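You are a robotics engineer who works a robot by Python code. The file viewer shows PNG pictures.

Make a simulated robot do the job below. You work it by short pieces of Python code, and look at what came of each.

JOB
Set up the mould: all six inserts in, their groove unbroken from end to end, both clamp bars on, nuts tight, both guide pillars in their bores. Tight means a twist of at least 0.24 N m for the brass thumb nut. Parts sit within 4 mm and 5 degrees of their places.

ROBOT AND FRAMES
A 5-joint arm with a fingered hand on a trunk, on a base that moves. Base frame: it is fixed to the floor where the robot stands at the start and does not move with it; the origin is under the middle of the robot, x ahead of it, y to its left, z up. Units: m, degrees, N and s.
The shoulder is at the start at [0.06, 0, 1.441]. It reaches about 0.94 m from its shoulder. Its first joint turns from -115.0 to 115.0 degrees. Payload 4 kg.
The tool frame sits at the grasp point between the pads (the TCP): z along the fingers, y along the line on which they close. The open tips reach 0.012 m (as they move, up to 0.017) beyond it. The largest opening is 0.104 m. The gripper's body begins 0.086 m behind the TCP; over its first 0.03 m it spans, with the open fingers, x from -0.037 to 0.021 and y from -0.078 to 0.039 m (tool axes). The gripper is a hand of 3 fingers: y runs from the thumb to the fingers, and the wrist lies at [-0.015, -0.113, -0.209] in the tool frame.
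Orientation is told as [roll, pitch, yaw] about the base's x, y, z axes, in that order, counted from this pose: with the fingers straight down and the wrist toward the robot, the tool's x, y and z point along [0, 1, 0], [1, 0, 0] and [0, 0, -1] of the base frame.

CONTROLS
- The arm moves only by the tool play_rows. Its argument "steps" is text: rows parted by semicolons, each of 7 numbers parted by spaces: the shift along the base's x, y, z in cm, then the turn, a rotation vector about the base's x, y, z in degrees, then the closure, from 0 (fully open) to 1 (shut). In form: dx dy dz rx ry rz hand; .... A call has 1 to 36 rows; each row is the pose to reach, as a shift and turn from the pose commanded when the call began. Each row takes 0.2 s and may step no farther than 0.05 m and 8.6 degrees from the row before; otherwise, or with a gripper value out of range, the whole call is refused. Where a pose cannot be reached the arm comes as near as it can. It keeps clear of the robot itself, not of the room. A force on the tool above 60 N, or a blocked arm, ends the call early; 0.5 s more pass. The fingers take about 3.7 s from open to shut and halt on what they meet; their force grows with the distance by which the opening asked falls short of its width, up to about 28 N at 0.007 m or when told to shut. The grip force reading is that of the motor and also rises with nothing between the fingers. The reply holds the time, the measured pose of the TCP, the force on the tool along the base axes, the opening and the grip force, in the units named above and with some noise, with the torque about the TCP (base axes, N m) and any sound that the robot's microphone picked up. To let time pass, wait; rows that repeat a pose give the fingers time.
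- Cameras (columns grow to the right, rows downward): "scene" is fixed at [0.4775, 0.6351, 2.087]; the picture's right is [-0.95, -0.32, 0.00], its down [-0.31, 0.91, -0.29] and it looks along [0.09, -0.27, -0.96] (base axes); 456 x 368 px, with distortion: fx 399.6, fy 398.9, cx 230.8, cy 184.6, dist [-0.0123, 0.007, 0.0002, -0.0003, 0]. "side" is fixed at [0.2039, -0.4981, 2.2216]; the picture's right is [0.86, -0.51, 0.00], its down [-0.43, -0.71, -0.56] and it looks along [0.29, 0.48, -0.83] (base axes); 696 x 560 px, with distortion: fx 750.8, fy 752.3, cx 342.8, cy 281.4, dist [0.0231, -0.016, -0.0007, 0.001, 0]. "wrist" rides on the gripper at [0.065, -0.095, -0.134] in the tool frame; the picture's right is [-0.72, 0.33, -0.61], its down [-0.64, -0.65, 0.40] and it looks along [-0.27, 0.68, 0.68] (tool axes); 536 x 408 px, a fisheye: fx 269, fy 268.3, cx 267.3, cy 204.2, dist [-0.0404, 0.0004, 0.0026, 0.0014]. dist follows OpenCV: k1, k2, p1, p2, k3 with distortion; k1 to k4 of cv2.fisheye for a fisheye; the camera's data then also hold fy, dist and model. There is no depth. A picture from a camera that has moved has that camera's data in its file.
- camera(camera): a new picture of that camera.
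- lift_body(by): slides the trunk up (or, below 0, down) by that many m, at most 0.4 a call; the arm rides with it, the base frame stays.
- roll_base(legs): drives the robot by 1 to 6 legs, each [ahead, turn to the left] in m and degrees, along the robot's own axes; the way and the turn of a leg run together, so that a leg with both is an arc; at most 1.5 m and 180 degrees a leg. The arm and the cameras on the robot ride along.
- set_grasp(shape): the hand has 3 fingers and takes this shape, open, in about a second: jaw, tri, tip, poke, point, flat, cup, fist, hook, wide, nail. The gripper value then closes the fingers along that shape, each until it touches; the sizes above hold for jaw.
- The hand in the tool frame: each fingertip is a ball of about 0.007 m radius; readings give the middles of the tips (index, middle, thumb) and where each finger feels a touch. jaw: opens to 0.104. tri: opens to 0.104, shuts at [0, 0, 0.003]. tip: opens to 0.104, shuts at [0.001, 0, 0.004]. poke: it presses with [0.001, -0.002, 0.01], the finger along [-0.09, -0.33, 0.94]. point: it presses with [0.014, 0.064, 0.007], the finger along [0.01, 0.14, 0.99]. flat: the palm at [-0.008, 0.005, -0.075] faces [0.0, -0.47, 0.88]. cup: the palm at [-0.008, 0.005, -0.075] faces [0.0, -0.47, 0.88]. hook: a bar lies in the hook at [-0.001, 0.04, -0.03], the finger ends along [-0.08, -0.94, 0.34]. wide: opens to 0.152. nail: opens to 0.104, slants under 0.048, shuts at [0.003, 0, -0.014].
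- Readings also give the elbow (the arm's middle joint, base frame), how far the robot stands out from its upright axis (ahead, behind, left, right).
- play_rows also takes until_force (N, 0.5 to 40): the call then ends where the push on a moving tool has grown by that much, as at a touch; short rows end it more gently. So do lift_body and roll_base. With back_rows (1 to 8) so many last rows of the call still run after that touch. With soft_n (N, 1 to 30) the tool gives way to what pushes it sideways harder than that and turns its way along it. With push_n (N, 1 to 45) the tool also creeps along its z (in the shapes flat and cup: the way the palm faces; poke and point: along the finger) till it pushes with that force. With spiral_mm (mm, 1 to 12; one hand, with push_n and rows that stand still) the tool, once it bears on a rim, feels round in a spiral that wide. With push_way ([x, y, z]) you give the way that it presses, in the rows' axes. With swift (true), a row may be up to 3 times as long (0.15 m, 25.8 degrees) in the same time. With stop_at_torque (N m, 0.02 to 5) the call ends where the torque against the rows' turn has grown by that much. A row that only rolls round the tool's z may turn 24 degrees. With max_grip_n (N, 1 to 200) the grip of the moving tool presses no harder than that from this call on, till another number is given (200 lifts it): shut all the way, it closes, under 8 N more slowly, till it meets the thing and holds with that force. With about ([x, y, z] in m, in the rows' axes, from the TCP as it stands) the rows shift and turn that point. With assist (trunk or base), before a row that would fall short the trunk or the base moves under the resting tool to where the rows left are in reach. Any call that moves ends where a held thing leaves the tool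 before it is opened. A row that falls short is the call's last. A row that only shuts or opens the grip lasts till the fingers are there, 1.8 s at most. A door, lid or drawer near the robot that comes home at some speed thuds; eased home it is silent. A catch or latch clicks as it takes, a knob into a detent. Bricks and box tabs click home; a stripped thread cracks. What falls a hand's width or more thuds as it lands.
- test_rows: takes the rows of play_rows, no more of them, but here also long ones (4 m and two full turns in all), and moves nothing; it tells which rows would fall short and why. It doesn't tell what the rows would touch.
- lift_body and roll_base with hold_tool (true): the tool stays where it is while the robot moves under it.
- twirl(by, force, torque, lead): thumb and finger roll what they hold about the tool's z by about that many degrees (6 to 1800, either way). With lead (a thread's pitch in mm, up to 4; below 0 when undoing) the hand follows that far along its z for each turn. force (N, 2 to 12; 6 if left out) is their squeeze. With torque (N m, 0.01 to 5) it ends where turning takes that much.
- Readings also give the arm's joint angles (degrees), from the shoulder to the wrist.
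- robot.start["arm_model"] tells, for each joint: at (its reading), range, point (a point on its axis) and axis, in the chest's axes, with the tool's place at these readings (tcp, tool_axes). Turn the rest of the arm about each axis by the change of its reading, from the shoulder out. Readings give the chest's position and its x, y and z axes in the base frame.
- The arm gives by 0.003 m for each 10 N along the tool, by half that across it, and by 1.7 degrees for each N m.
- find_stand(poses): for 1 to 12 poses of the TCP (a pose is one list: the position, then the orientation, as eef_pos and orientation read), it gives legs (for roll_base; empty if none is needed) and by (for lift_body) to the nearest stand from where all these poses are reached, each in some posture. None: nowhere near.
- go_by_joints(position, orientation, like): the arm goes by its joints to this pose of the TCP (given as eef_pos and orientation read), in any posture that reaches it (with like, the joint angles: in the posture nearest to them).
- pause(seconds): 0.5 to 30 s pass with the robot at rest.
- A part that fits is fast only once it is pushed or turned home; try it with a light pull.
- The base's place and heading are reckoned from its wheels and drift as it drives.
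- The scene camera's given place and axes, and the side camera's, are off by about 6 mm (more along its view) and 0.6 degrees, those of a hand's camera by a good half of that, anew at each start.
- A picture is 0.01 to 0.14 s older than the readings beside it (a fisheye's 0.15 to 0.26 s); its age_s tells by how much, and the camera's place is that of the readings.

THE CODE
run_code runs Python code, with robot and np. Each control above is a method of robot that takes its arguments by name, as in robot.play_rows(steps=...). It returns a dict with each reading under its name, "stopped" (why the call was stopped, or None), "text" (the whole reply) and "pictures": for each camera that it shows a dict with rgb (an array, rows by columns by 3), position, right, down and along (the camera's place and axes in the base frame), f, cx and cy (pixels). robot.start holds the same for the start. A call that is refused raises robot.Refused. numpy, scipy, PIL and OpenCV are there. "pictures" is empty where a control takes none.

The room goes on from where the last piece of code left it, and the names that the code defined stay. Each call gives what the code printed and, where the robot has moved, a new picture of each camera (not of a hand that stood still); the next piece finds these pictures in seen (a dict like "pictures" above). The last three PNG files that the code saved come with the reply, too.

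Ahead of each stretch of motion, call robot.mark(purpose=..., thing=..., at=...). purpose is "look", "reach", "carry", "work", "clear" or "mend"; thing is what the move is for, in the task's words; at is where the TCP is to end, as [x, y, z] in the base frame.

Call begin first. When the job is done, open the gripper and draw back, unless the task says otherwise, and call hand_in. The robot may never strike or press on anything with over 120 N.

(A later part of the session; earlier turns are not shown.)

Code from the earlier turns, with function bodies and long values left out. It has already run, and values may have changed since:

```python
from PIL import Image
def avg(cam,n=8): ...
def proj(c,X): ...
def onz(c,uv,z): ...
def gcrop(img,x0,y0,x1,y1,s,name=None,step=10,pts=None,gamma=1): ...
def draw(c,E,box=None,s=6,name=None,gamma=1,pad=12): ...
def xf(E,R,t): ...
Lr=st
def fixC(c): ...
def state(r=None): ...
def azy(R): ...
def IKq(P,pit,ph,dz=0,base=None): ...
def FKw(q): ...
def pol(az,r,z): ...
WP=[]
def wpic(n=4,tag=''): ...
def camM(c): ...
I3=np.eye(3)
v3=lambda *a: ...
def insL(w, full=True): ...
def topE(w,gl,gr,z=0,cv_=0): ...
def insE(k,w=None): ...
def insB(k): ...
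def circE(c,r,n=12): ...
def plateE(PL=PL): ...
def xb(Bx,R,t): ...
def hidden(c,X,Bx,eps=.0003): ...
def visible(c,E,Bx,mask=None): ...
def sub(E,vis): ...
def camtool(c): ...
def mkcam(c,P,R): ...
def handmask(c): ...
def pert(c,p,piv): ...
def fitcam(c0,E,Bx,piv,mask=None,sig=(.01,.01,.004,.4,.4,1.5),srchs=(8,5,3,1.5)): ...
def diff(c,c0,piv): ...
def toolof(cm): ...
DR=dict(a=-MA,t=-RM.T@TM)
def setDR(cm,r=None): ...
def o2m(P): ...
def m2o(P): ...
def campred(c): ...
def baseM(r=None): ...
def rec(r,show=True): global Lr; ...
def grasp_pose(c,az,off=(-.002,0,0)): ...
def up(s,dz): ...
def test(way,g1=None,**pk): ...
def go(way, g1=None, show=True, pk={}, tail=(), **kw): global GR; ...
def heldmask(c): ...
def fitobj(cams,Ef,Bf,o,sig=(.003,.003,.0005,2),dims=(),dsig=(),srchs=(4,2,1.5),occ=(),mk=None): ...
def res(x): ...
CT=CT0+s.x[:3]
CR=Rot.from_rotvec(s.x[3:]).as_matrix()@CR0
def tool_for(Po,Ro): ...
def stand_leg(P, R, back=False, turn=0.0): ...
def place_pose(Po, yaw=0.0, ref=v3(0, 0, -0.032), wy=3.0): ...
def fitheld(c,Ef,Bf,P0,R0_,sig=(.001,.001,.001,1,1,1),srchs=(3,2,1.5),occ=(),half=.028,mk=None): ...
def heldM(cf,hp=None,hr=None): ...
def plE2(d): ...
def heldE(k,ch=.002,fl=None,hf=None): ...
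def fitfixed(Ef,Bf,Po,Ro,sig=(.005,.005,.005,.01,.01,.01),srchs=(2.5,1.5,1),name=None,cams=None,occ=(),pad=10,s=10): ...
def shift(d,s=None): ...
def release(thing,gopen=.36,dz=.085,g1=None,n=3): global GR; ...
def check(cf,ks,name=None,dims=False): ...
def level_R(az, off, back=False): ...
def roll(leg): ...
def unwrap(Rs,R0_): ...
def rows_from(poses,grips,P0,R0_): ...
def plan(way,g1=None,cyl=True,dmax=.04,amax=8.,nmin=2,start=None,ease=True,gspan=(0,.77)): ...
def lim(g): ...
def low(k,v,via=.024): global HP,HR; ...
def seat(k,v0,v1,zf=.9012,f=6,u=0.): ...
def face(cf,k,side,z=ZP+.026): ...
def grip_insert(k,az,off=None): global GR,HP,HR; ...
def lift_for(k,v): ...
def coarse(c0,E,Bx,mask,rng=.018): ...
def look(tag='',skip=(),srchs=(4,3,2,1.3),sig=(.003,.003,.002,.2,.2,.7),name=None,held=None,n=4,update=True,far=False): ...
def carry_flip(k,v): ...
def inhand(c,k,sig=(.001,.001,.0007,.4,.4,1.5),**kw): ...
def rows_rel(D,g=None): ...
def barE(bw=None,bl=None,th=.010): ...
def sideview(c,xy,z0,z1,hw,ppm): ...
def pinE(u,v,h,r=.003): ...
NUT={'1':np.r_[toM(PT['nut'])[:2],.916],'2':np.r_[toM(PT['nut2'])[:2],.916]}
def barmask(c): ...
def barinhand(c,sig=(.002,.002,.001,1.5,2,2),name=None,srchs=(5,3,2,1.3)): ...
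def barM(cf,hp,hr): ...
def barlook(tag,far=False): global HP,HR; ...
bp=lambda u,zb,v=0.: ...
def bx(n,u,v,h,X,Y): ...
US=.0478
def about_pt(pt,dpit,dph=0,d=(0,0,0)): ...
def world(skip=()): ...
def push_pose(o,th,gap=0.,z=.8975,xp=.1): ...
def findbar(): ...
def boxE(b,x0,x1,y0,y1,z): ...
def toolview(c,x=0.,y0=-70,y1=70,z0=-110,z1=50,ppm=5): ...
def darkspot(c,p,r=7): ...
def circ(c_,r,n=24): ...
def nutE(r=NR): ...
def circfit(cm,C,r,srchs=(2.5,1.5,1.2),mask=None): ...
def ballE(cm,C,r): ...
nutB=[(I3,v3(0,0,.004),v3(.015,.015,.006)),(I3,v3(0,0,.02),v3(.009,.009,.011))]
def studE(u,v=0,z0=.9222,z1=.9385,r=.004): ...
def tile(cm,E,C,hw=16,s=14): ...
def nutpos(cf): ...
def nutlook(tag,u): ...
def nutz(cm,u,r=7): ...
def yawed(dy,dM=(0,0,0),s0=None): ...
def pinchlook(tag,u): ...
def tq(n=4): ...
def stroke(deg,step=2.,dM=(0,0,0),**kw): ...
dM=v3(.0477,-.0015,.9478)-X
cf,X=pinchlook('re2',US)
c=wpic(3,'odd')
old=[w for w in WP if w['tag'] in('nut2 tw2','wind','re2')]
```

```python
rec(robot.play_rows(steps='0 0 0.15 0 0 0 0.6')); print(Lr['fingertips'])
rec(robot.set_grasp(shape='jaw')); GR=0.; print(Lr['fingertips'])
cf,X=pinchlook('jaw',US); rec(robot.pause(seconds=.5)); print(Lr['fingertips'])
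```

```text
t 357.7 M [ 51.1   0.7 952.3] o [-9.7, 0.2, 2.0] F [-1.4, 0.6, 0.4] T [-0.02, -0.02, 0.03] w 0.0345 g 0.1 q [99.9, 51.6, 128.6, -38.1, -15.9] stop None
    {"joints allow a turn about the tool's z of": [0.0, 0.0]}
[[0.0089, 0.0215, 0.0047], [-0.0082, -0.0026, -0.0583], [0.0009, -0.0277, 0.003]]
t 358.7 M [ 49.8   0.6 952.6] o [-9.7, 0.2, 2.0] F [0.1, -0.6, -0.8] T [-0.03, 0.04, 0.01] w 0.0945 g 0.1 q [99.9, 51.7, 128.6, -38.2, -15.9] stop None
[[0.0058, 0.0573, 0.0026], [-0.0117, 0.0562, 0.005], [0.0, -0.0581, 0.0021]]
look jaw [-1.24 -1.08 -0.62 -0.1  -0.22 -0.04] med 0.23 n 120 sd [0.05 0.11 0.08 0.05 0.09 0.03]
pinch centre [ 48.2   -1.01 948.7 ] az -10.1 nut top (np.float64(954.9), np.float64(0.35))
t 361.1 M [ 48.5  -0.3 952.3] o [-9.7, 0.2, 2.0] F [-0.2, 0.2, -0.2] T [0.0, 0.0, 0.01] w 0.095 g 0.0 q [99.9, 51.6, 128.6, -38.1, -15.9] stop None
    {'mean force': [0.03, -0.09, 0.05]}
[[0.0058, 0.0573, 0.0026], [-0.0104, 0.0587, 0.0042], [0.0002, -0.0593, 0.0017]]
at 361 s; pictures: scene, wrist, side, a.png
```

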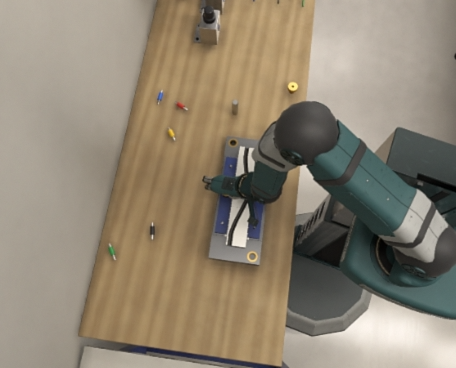

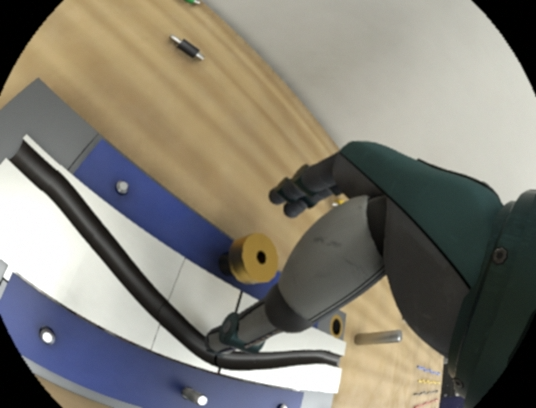

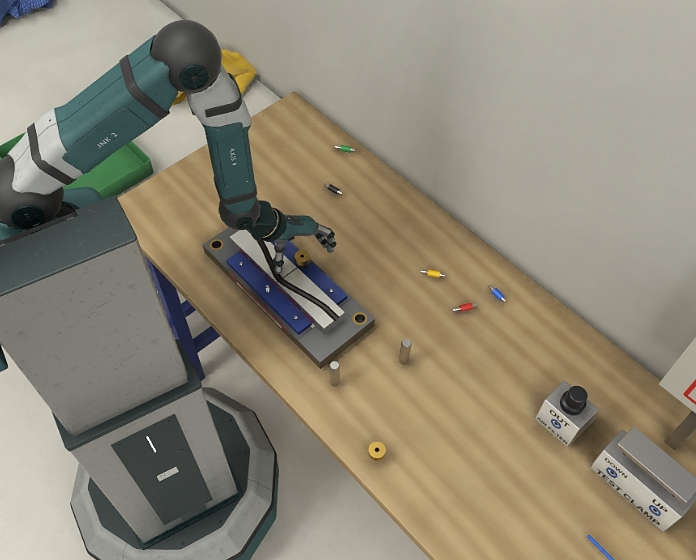

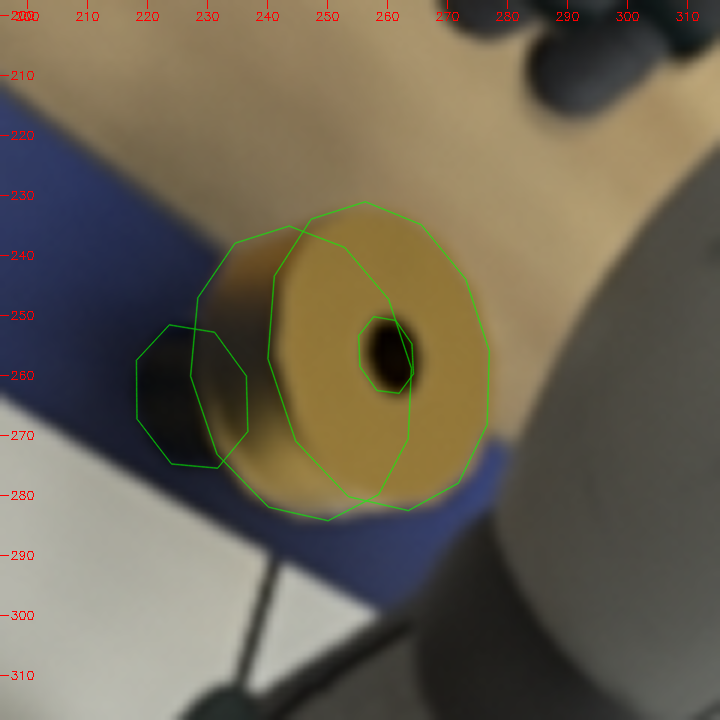

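```python
PT=v3(-.0015,-.001,.0033)
rec(robot.play_rows(steps=rows_rel([(.0003,.0018,0)]*3,[.3,.6,1.]))); GR=1.; print(Lr['fingertips'])
```

```text
t 366.2 M [ 48.1   1.5 951.5] o [-9.6, 0.1, 2.1] F [0.2, -1.4, -0.8] T [0.01, 0.04, -0.02] w 0.0247 g 24.5 q [99.7, 51.6, 128.7, -38.2, -15.8] stop None
    {'mean force': [-0.02, -0.39, 0.13], 'touch': [[0.0051, 0.0142, 0.0031], [-0.0105, 0.0118, 0.0039], [0.0016, -0.0174, 0.0024]], "joints allow a turn about the tool's z of": [0.0, 0.0]}
[[0.0053, 0.0182, 0.0027], [-0.0111, 0.0173, 0.0037], [0.0, -0.021, 0.0021]]
at 366 s; pictures: scene, wrist, side
```

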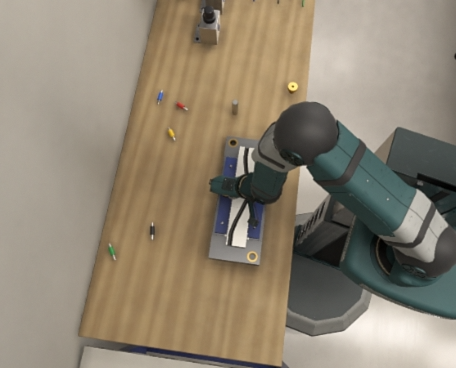

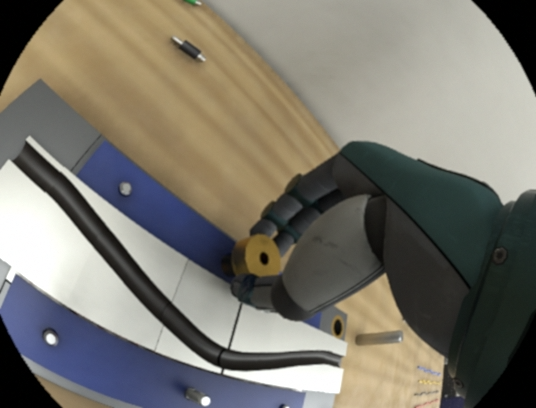

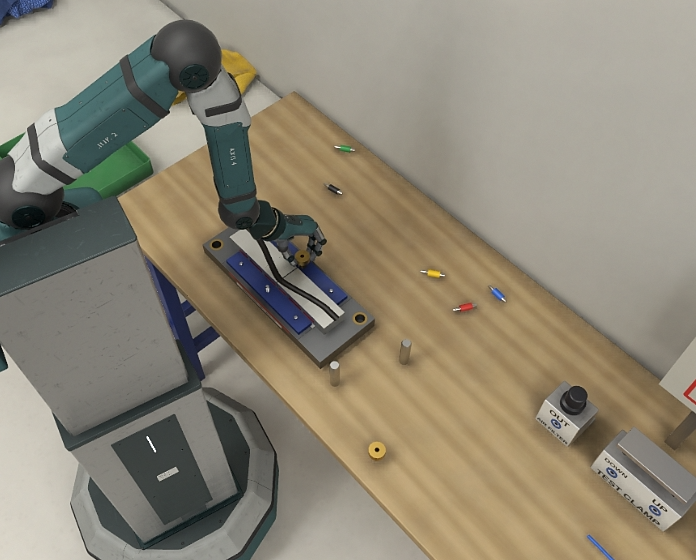

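```python
robot.mark(purpose='work',thing='brass thumb nut',at=list(Lr['eef_pos']))
stroke(-16,dM=(-.0005,-.002,0),stop_at_torque=.30); tq(3)
```

```text
t 368.1 M [ 48.5   1.4 951.9] o [1.0, 0.4, -13.4] F [0.6, 5.0, 0.7] T [-0.03, -0.05, 0.23] w 0.0208 g 28.2 q [101.2, 51.5, 128.5, -36.6, 1.7] stop None
    {'touch': [[0.0031, 0.0138, 0.0026], [-0.0083, 0.0122, 0.0042], [-0.0022, -0.0164, 0.0024]], "joints allow a turn about the tool's z of": [0.0, 0.0]}
[[0.0062, 0.0175, 0.0029], [-0.0121, 0.0161, 0.0033], [-0.0023, -0.021, 0.0021]]
[0.25 0.28 0.29] [-0.0467 -0.0367  0.2733] [0.82, 4.08, -0.09]
at 370 s; pictures: scene, wrist, side
```

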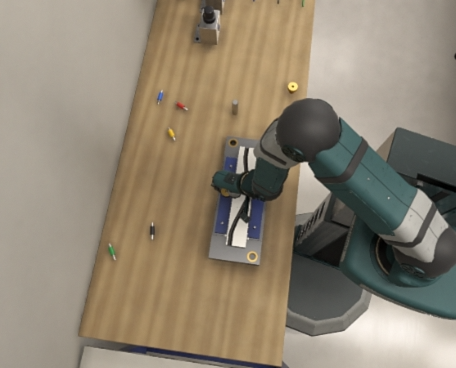

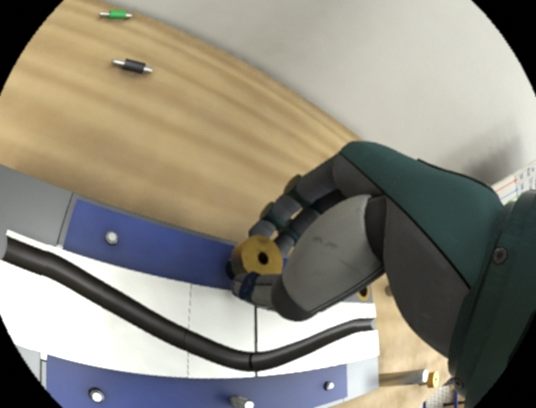

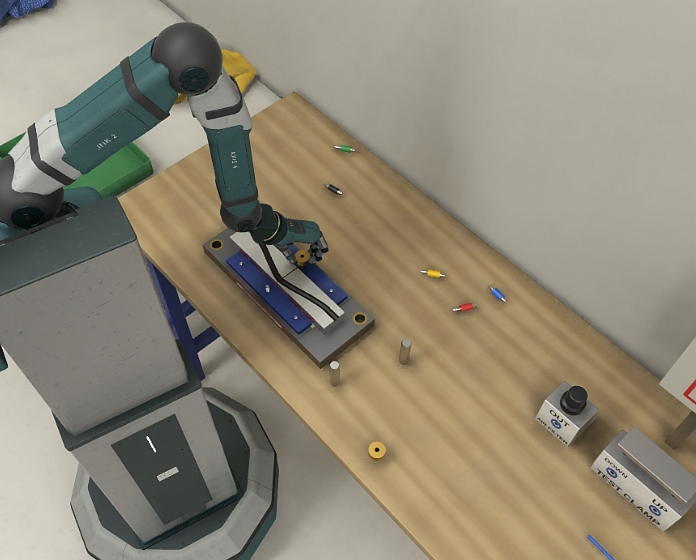

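```python
stroke(-8,stop_at_torque=.09); tq(3); print(Lr['fingertips'],Lr['touch'],Lr['gripper_width'])
```

```text
t 371.1 M [ 49.3   2.3 953.4] o [5.5, -0.3, -19.7] F [-1.1, -1.7, 0.5] T [-0.12, 0.0, 0.28] w 0.0211 g 28.4 q [101.5, 52.1, 129.1, -38.9, 9.1] stop stopped in row 4: the torque grew by the amount asked; the commanded pose is now the measured one
    {'touch': [[0.0029, 0.0142, 0.0036], [-0.0101, 0.0131, 0.0042], [-0.0011, -0.0164, 0.0019]], "joints allow a turn about the tool's z of": [0.0, 0.0], 'stopped in row 4': 'the torque grew by the amount asked; the commanded pose is now the measured one'}
[[0.0052, 0.0174, 0.0029], [-0.0117, 0.016, 0.0043], [-0.0008, -0.021, 0.0022]]
[0.31 0.32 0.29] [-0.1    -0.03    0.3067] [0.84, -1.71, 0.32]
[[0.0052, 0.0174, 0.0029], [-0.0117, 0.016, 0.0043], [-0.0009, -0.0214, 0.0016]] [[0.0023, 0.0145, 0.003], [-0.0092, 0.0134, 0.004], [0.0003, -0.0162, 0.0019]] 0.0211
at 373 s; pictures: scene, wrist, side
```

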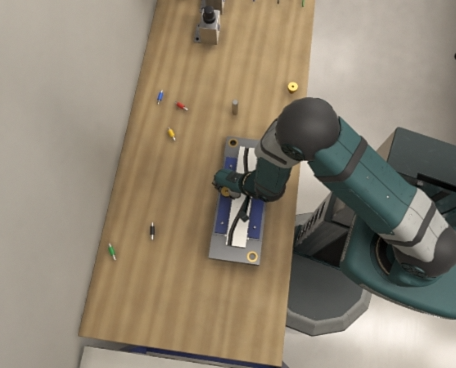

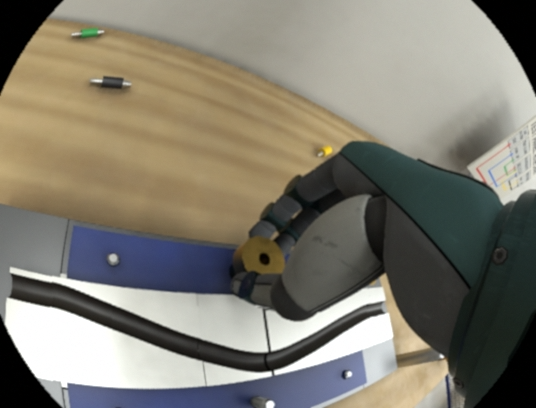

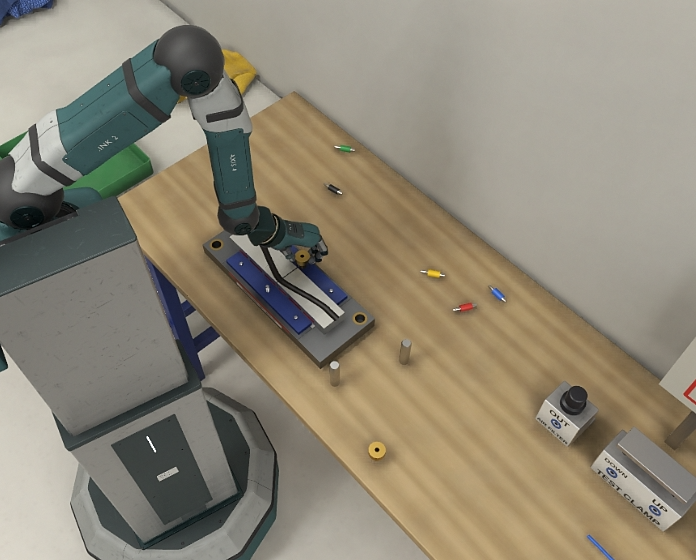

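```python
b=baseM(); h=np.radians(b[2]); LEG=-.42; dv=LEG*v3(np.cos(h),np.sin(h),0); print(b,b[:2]+dv[:2])
s0=state(); s1=up(s0,.022); s2=(m2o(np.r_[NUT['1'][:2],1.0]-dv),143.,0.); print(IKq(*s2),IKq(*up(s2,-.087)))
assert test([s1,s2])
robot.mark(purpose='clear',thing='brass thumb nut',at=s2[0].tolist())
GR=.55; s,poses,g=plan([s1,s2],.3,dmax=.025,ease=False,gspan=(.3,.5)); rec(robot.play_rows(steps='0 0 0 0 0 0 0.55;'+s)); GR=g
NUT['2']=v3(US,0,.9545)
robot.mark(purpose='reach',thing='second brass thumb nut',at=m2o(NUT['1']).tolist())
rec(robot.set_grasp(shape='tip')); GR=0.
roll([LEG,0]); print(Lr['fingertips'])
s1=(m2o(np.r_[NUT['1'][:2],.942]),143.,0.); print(IKq(*s1))
go([s1],g1=.54,pk=dict(dmax=.012,gspan=(0,.1))); c=wpic(4,'nut1 hover'); print(Lr['fingertips']); c0=campred(c)
px=darkspot(c,proj(c0,NUT['1'][None])[0],9); n1=onz(c0,px,.9155); print(n1*1000)
draw(c0,xf(nutE(),I3,n1)+world()[0],box=(0,0,420,408),s=2,name='a.png')
```

```text
[-0.3734  0.1081 77.2414] [-0.4662 -0.3016]
(array([104.5072,  40.9676, 143.9759, -41.9435,   0.    ]), np.float64(1.766029181500789e-08)) (array([104.507 ,  59.3676, 135.2988, -51.6664,   0.    ]), np.float64(7.981579275497284e-09))
t 375.0 M [ -23.4    7.2 1000.7] o [0.2, 0.0, -15.6] F [-0.2, 0.1, -0.5] T [0.01, 0.0, 0.0] w 0.0728 g 0.1 q [104.5, 41.1, 144.1, -42.2, 0.3] stop None
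    {"joints allow a turn about the tool's z of": [0.0, 0.0]}
t 375.9 M [-23.4   8.2 999.8] o [0.2, 0.1, -15.6] F [0.6, 0.3, 0.1] T [0.01, -0.03, 0.01] w 0.0937 g 0.1 q [104.4, 41.1, 144.1, -42.1, 0.4] stop None
t 379.0 M [-118.8 -403.1  999.8] o [0.2, 0.1, -15.6] F [0.6, 0.0, -0.8] T [0.02, 0.02, 0.0] w 0.0964 g 0.0 q [104.4, 41.1, 144.1, -42.1, 0.4] stop None
base [-0.4655 -0.3089 77.3414]
[[-0.0004, 0.058, 0.0029], [-0.0095, -0.0044, -0.047], [-0.0005, -0.0605, 0.001]]
(array([103.6356,  53.7905, 139.0018, -49.7923,   0.    ]), np.float64(2.7894939728388724e-08))
t 381.2 M [-114.7 -400.5  941.8] o [-0.3, 0.0, -14.3] F [-0.5, 0.1, 0.2] T [-0.02, 0.01, 0.0] w 0.0471 g 0.1 q [103.7, 53.5, 138.5, -49.0, -0.4] stop None
    {"joints allow a turn about the tool's z of": [0.0, 0.0]}
[[0.0004, 0.0301, 0.0042], [-0.0095, -0.0044, -0.047], [0.0002, -0.031, 0.0036]]
[-117.0577 -401.4743  915.5   ]
at 381 s; pictures: scene, wrist, side, a.png
```

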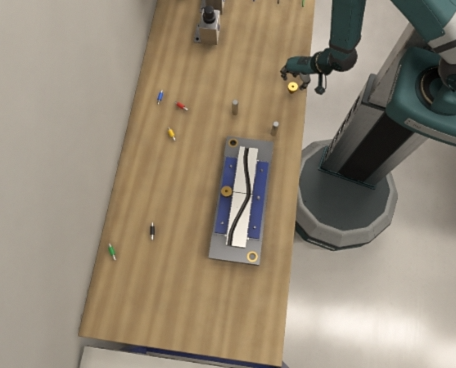

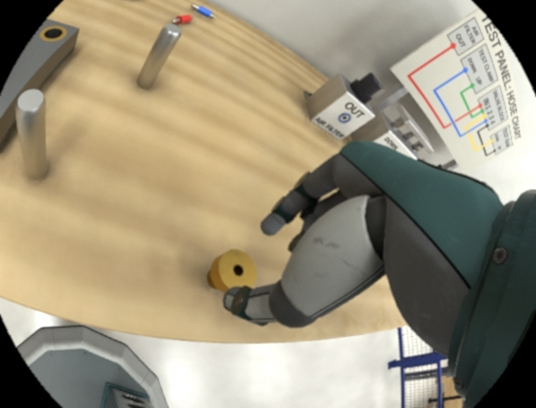

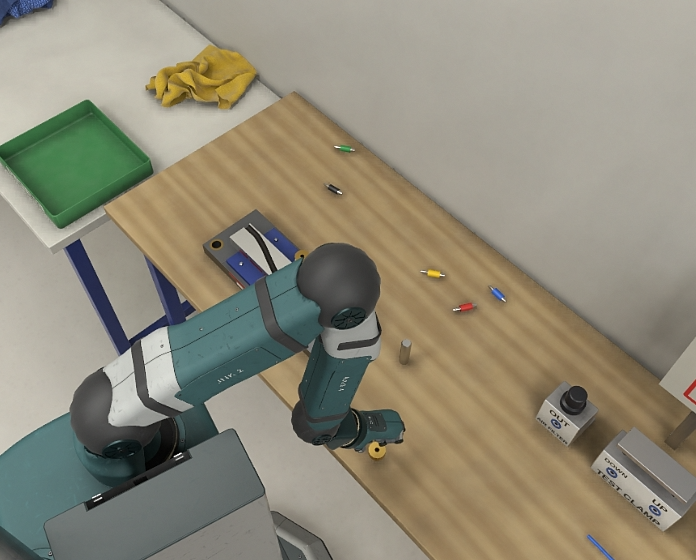

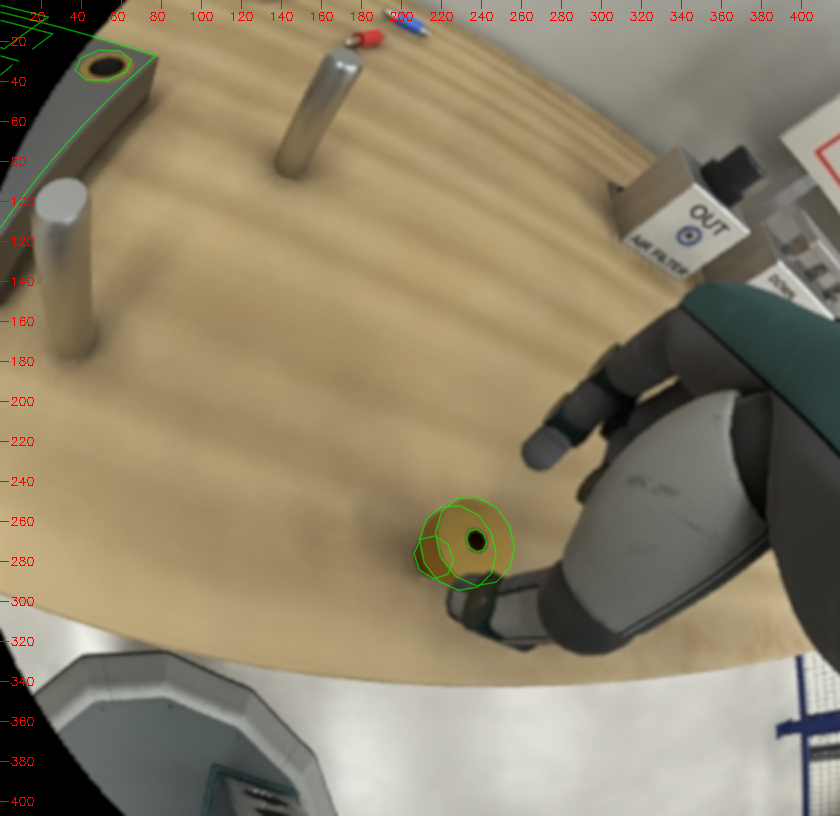

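```python
cpil=c; cC_free=camM(fixC(avg('scene',10)))
DR['t']=DR['t']+(NUT['1']-n1)*[1,1,0]
sg=(m2o(np.r_[NUT['1'][:2]+[.0002,0],.9125]),143.,0.)
go([sg],pk=dict(dmax=.015)); c=wpic(4,'nut1 at'); c0=campred(c); print(Lr['fingertips'])
px=darkspot(c,proj(c0,NUT['1'][None])[0]); n1b=onz(c0,px,.9155); P,R=toolof(c0); print(px,n1b*1000,((n1b-P)@R*1000).round(2)); print(circfit(c0,n1b,.0158)[0]*1000)
Image.fromarray(np.hstack([gcrop(cpil['rgb'],0,80,70,190,7),gcrop(cpil['rgb'],125,0,195,110,7)])).save('a.png')
```

```text
t 382.4 M [-115.2 -398.9  912.1] o [-0.3, 0.1, -14.6] F [0.1, -0.7, 0.2] T [0.03, -0.03, 0.01] w 0.0474 g 0.0 q [104.1, 59.6, 135.3, -51.9, -0.3] stop None
    {"joints allow a turn about the tool's z of": [0.0, 0.0]}
[[0.0004, 0.0301, 0.0042], [-0.0095, -0.0044, -0.047], [0.0003, -0.0319, 0.0028]]
[261.5582 255.4956] [-115.3174 -398.428   915.5   ] [ 0.37 -0.3  -3.35]
[-115.4323 -398.5996   15.7413]
at 382 s; pictures: scene, wrist, side, a.png
```

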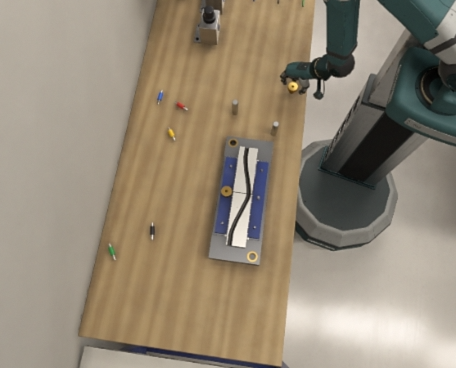

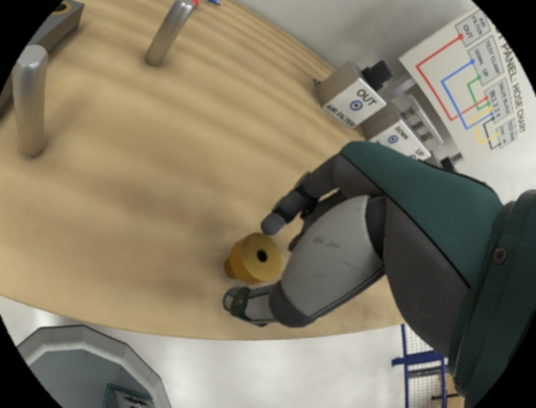

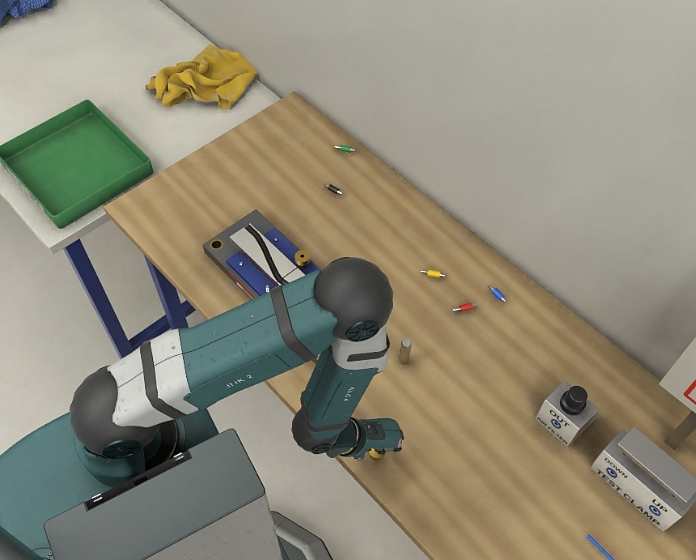

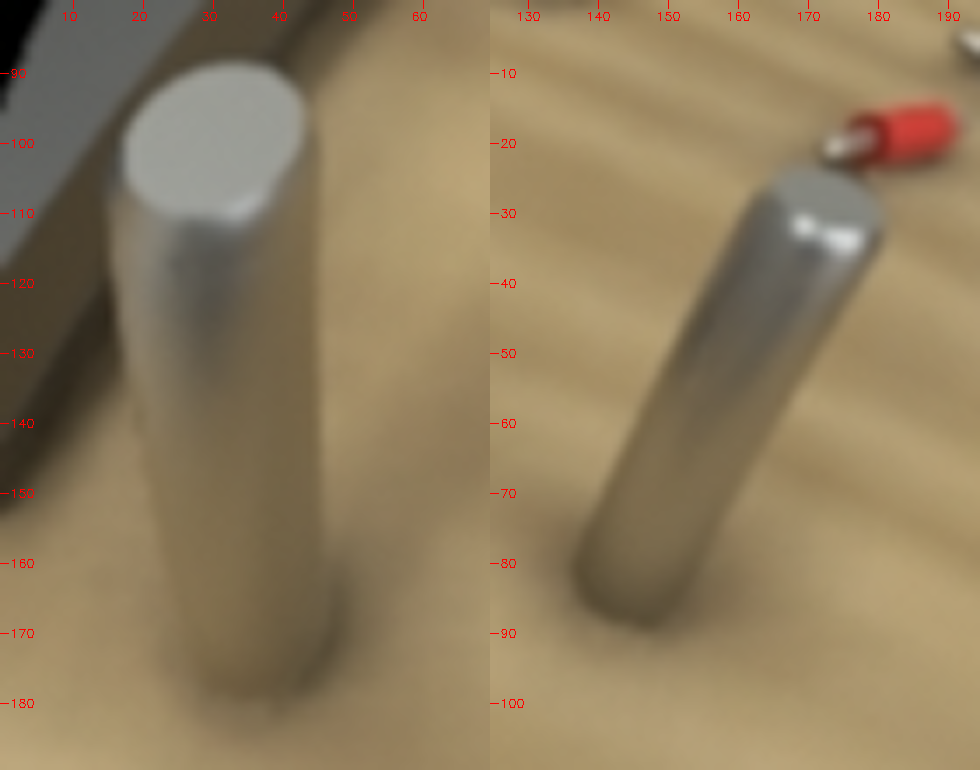

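```python
r=rec(robot.play_rows(steps='0 0 0 0 0 0 1',max_grip_n=12)); GR=1.; print(Lr['fingertips'])
assert .024<Lr['gripper_width']<.032 and Lr['grasp_force']>9
cref=wpic(4,'nut1 grip'); NUT.pop('1')
s0=state(); s1=shift((.002,.006,.04)); s2=(m2o(v3(-.075,-.30,1.015)),143.,0.); s3=(m2o(v3(-.04,-.06,1.008)),143.,0.); s4=(m2o(v3(-US,0,.985)),143.,0.)
robot.mark(purpose='carry',thing='second brass thumb nut',at=m2o(v3(-US,0,.957)).tolist())
assert test([s1,s2,s3,s4]); go([s1,s2,s3,s4],pk=dict(dmax=.035))
cf=look('nut1 over',held=nutB,far=True,name='a.png'); c=WP[-1]; t,b=nutpos(cf)
Image.fromarray(np.hstack([gcrop(cref['rgb'],200,220,290,310,8),draw(cf,studE(-US,.0003),box=(200,220,290,310),s=8)])).save('b.png')
for x in(cref,c): ct=mkcam(x,CT,CR); px=darkspot(x,(261,256)); print(px,onz(ct,px,-.0027)*1000)
```

```text
t 384.3 M [-115.1 -398.9  912. ] o [-0.3, 0.1, -14.6] F [0.3, 0.0, 0.1] T [0.0, 0.02, -0.02] w 0.0288 g 11.8 q [104.1, 59.6, 135.3, -51.9, -0.3] stop None
    {'mean force': [0.17, -0.01, -0.09], 'touch': [[-0.0004, 0.0164, 0.0044], None, [0.0003, -0.0149, 0.0023]], "joints allow a turn about the tool's z of": [0.0, 0.0]}
[[-0.0002, 0.0196, 0.0042], [-0.0088, -0.0044, -0.0535], [0.0004, -0.0208, 0.0019]]
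t 388.1 M [-47.8   1.6 985.3] o [0.1, -0.1, 41.6] F [0.9, 0.2, -0.8] T [0.01, -0.01, 0.0] w 0.0286 g 11.2 q [47.6, 46.7, 125.3, -29.1, 0.1] stop None
    {'touch': [[0.0006, 0.0159, 0.004], None, [0.0012, -0.0154, 0.0021]], "joints allow a turn about the tool's z of": [0.0, 0.0]}
look nut1 over [-0.3  -3.67  0.07  0.11 -0.06 -0.03] med 0.23 n 144 sd [0.08 0.24 0.13 0.06 0.07 0.05]
nut top [-48.13  -2.54 987.62] bottom [-48.07  -2.41 955.62]
[261.9621 255.2163] [-0.1192  0.5283 -2.7   ]
[262.1601 255.8106] [-0.4115  0.264  -2.7   ]
at 388 s; pictures: scene, wrist, side, a.png, b.png
```

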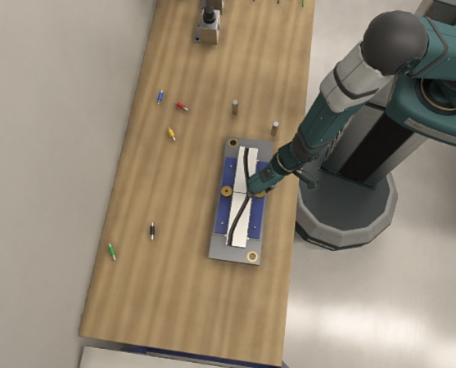

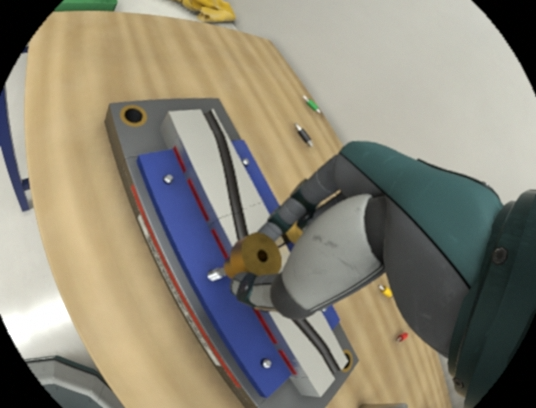

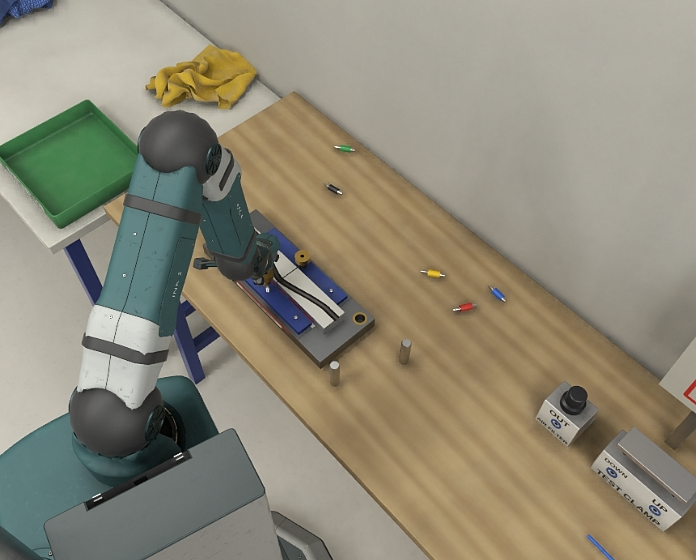

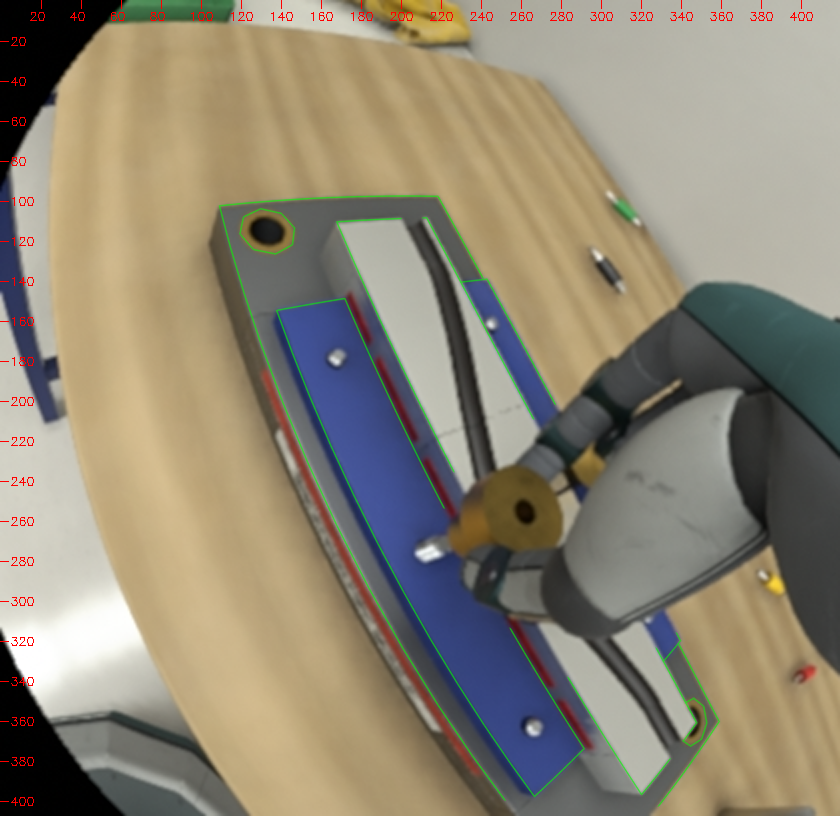

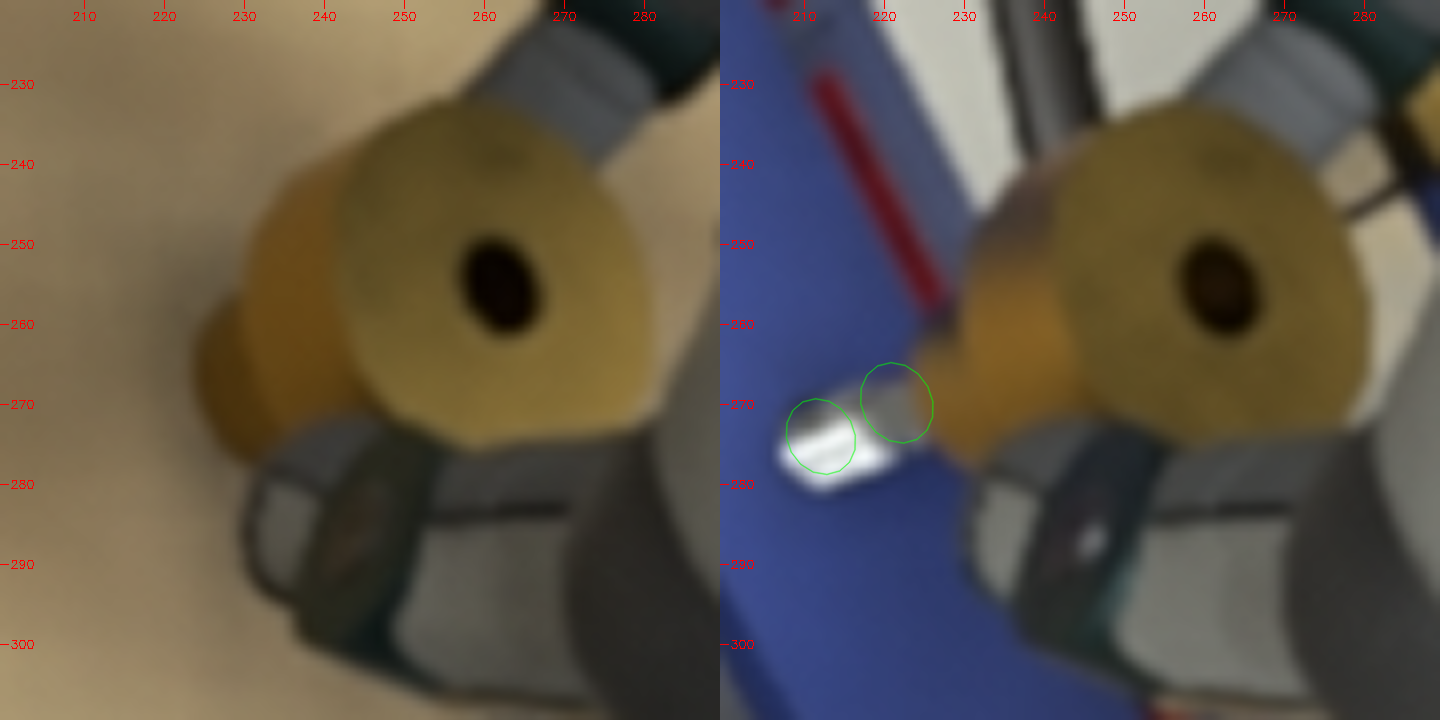

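```python
NTOP=v3(-.0004,.0003,-.0027); t,b=nutpos(cf)
go([shift(v3(-.0479,-.0003,.9415)-b)],pk=dict(dmax=.007)); cf,t,b=nutlook('nut1 low',-US)
```

```text
nut top [-47.61  -2.25 988.12] bottom [-47.55  -2.11 956.12]
t 389.7 M [-47.8  -0.5 971.8] o [0.1, -0.1, 41.6] F [-0.5, -0.5, -1.2] T [0.01, -0.02, 0.01] w 0.0272 g 11.5 q [47.5, 49.2, 124.2, -30.6, 0.2] stop None
    {'mean force': [0.27, -0.5, -1.42], 'touch': [[0.0, 0.016, 0.0041], None, [0.0, -0.0161, 0.0028]], "joints allow a turn about the tool's z of": [0.0, 0.0]}
look nut1 low [-0.98 -0.66 -1.18  0.22 -0.09  0.04] med 0.23 n 147 sd [0.07 0.22 0.12 0.06 0.06 0.05]
nut top [-48.35  -1.33 973.34] bottom [-48.28  -1.13 941.34]
at 390 s; pictures: scene, wrist, side, a.png
```

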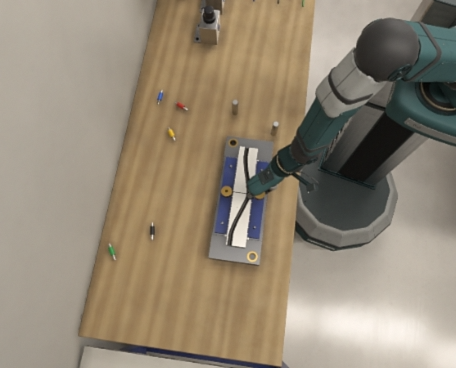

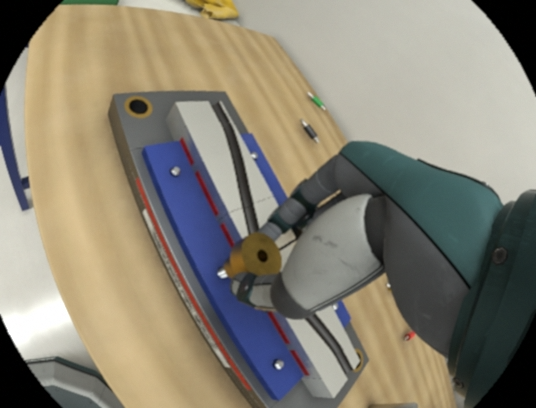

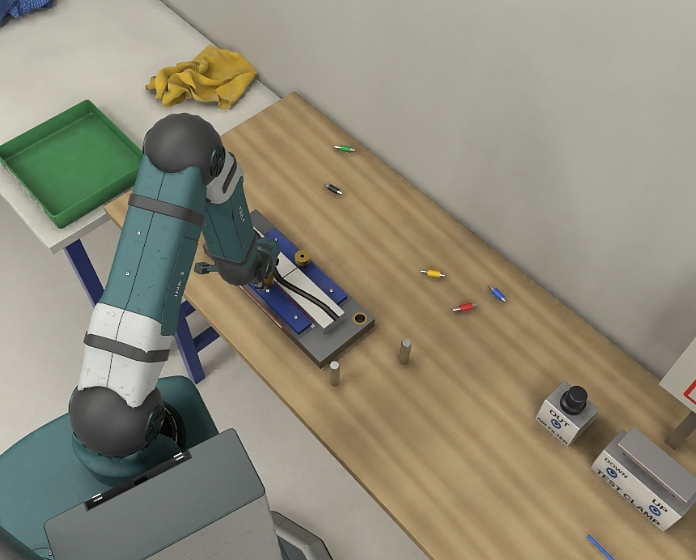

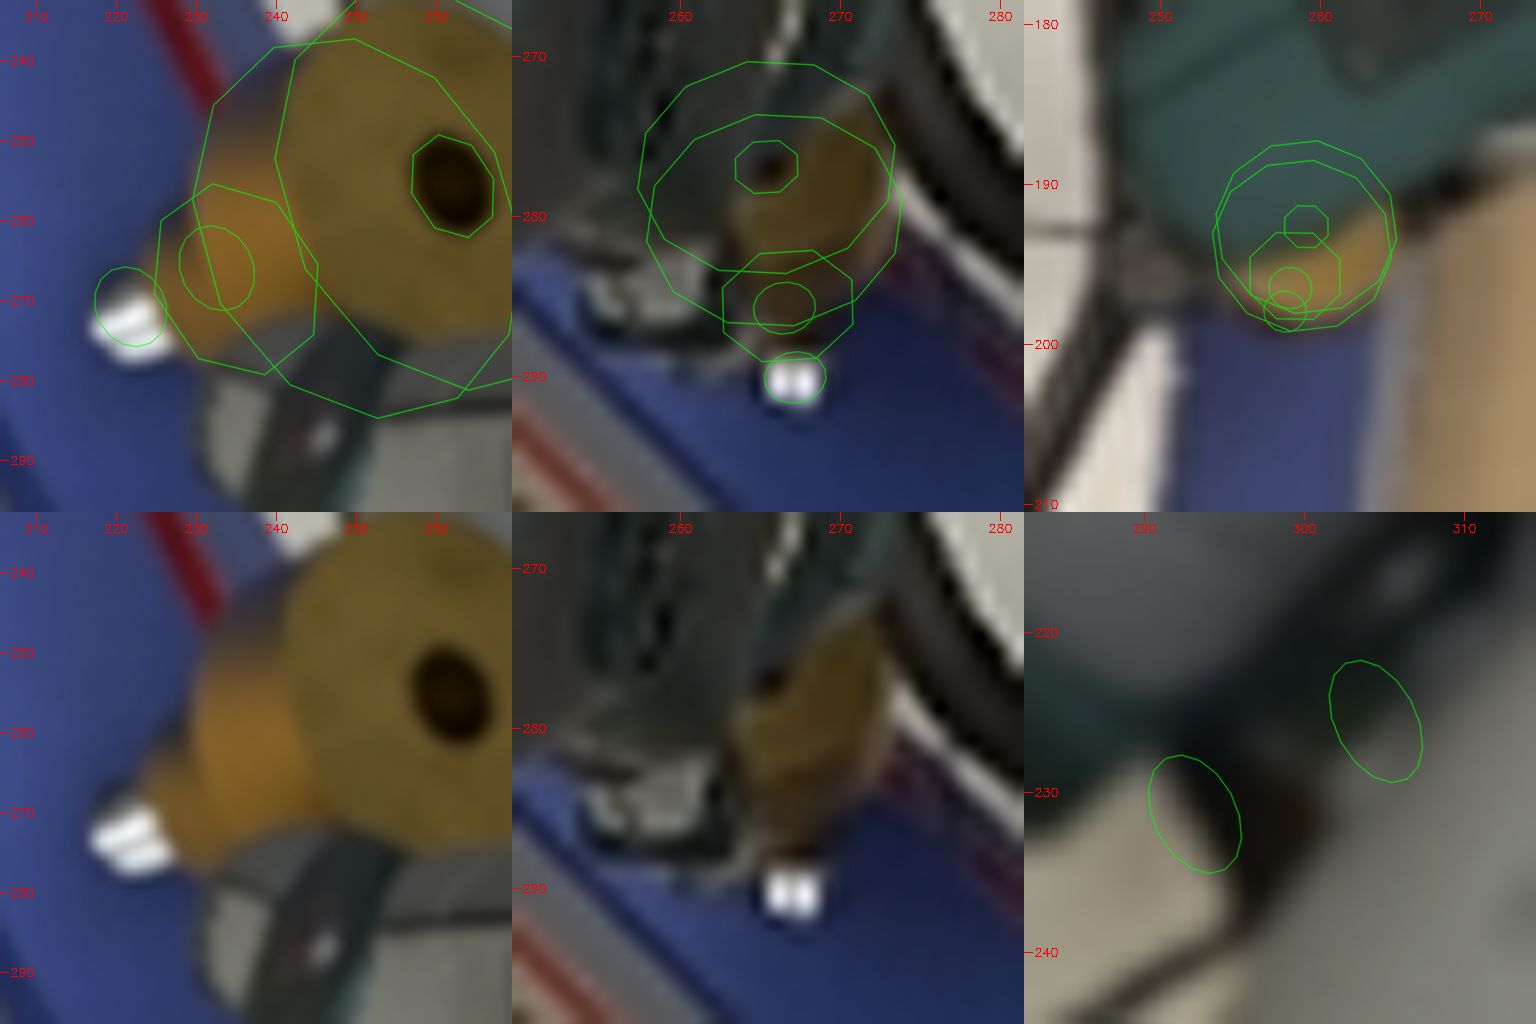

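```python
D=[(.0006,.0003,-z) for z in(.001,.0025,.004,.006,.008,.010,.012,.0135,.015,.0165,.018)]
rec(robot.play_rows(steps=rows_rel(D),until_force=3)); cf,t,b=nutlook('nut1 on',-US); print(nutz(cf,-US))
```

```text
t 392.3 M [-47.6  -1.9 955.9] o [0.1, -0.1, 41.6] F [0.6, -0.1, 0.5] T [0.0, -0.02, -0.01] w 0.0273 g 11.6 q [47.5, 51.7, 122.9, -31.7, 0.2] stop stopped in row 11: the force on the tool changed by as much as was asked; the commanded pose now lies on the row's line, as far along as the tool got
    {'touch': [[0.0002, 0.0165, 0.0046], None, [0.0002, -0.0164, 0.0038]], "joints allow a turn about the tool's z of": [0.0, 0.0], 'stopped in row 11': "the force on the tool changed by as much as was asked; the commanded pose now lies on the row's line, as far along as the tool got"}
look nut1 on [-0.35  1.45  0.88  0.18 -0.09 -0.02] med 0.26 n 150 sd [0.08 0.21 0.12 0.06 0.06 0.06]
nut top [-47.54  -0.64 959.52] bottom [-47.46  -0.47 927.52]
(np.float64(959.5), np.float64(2.06))
at 392 s; pictures: scene, wrist, side, a.png
```

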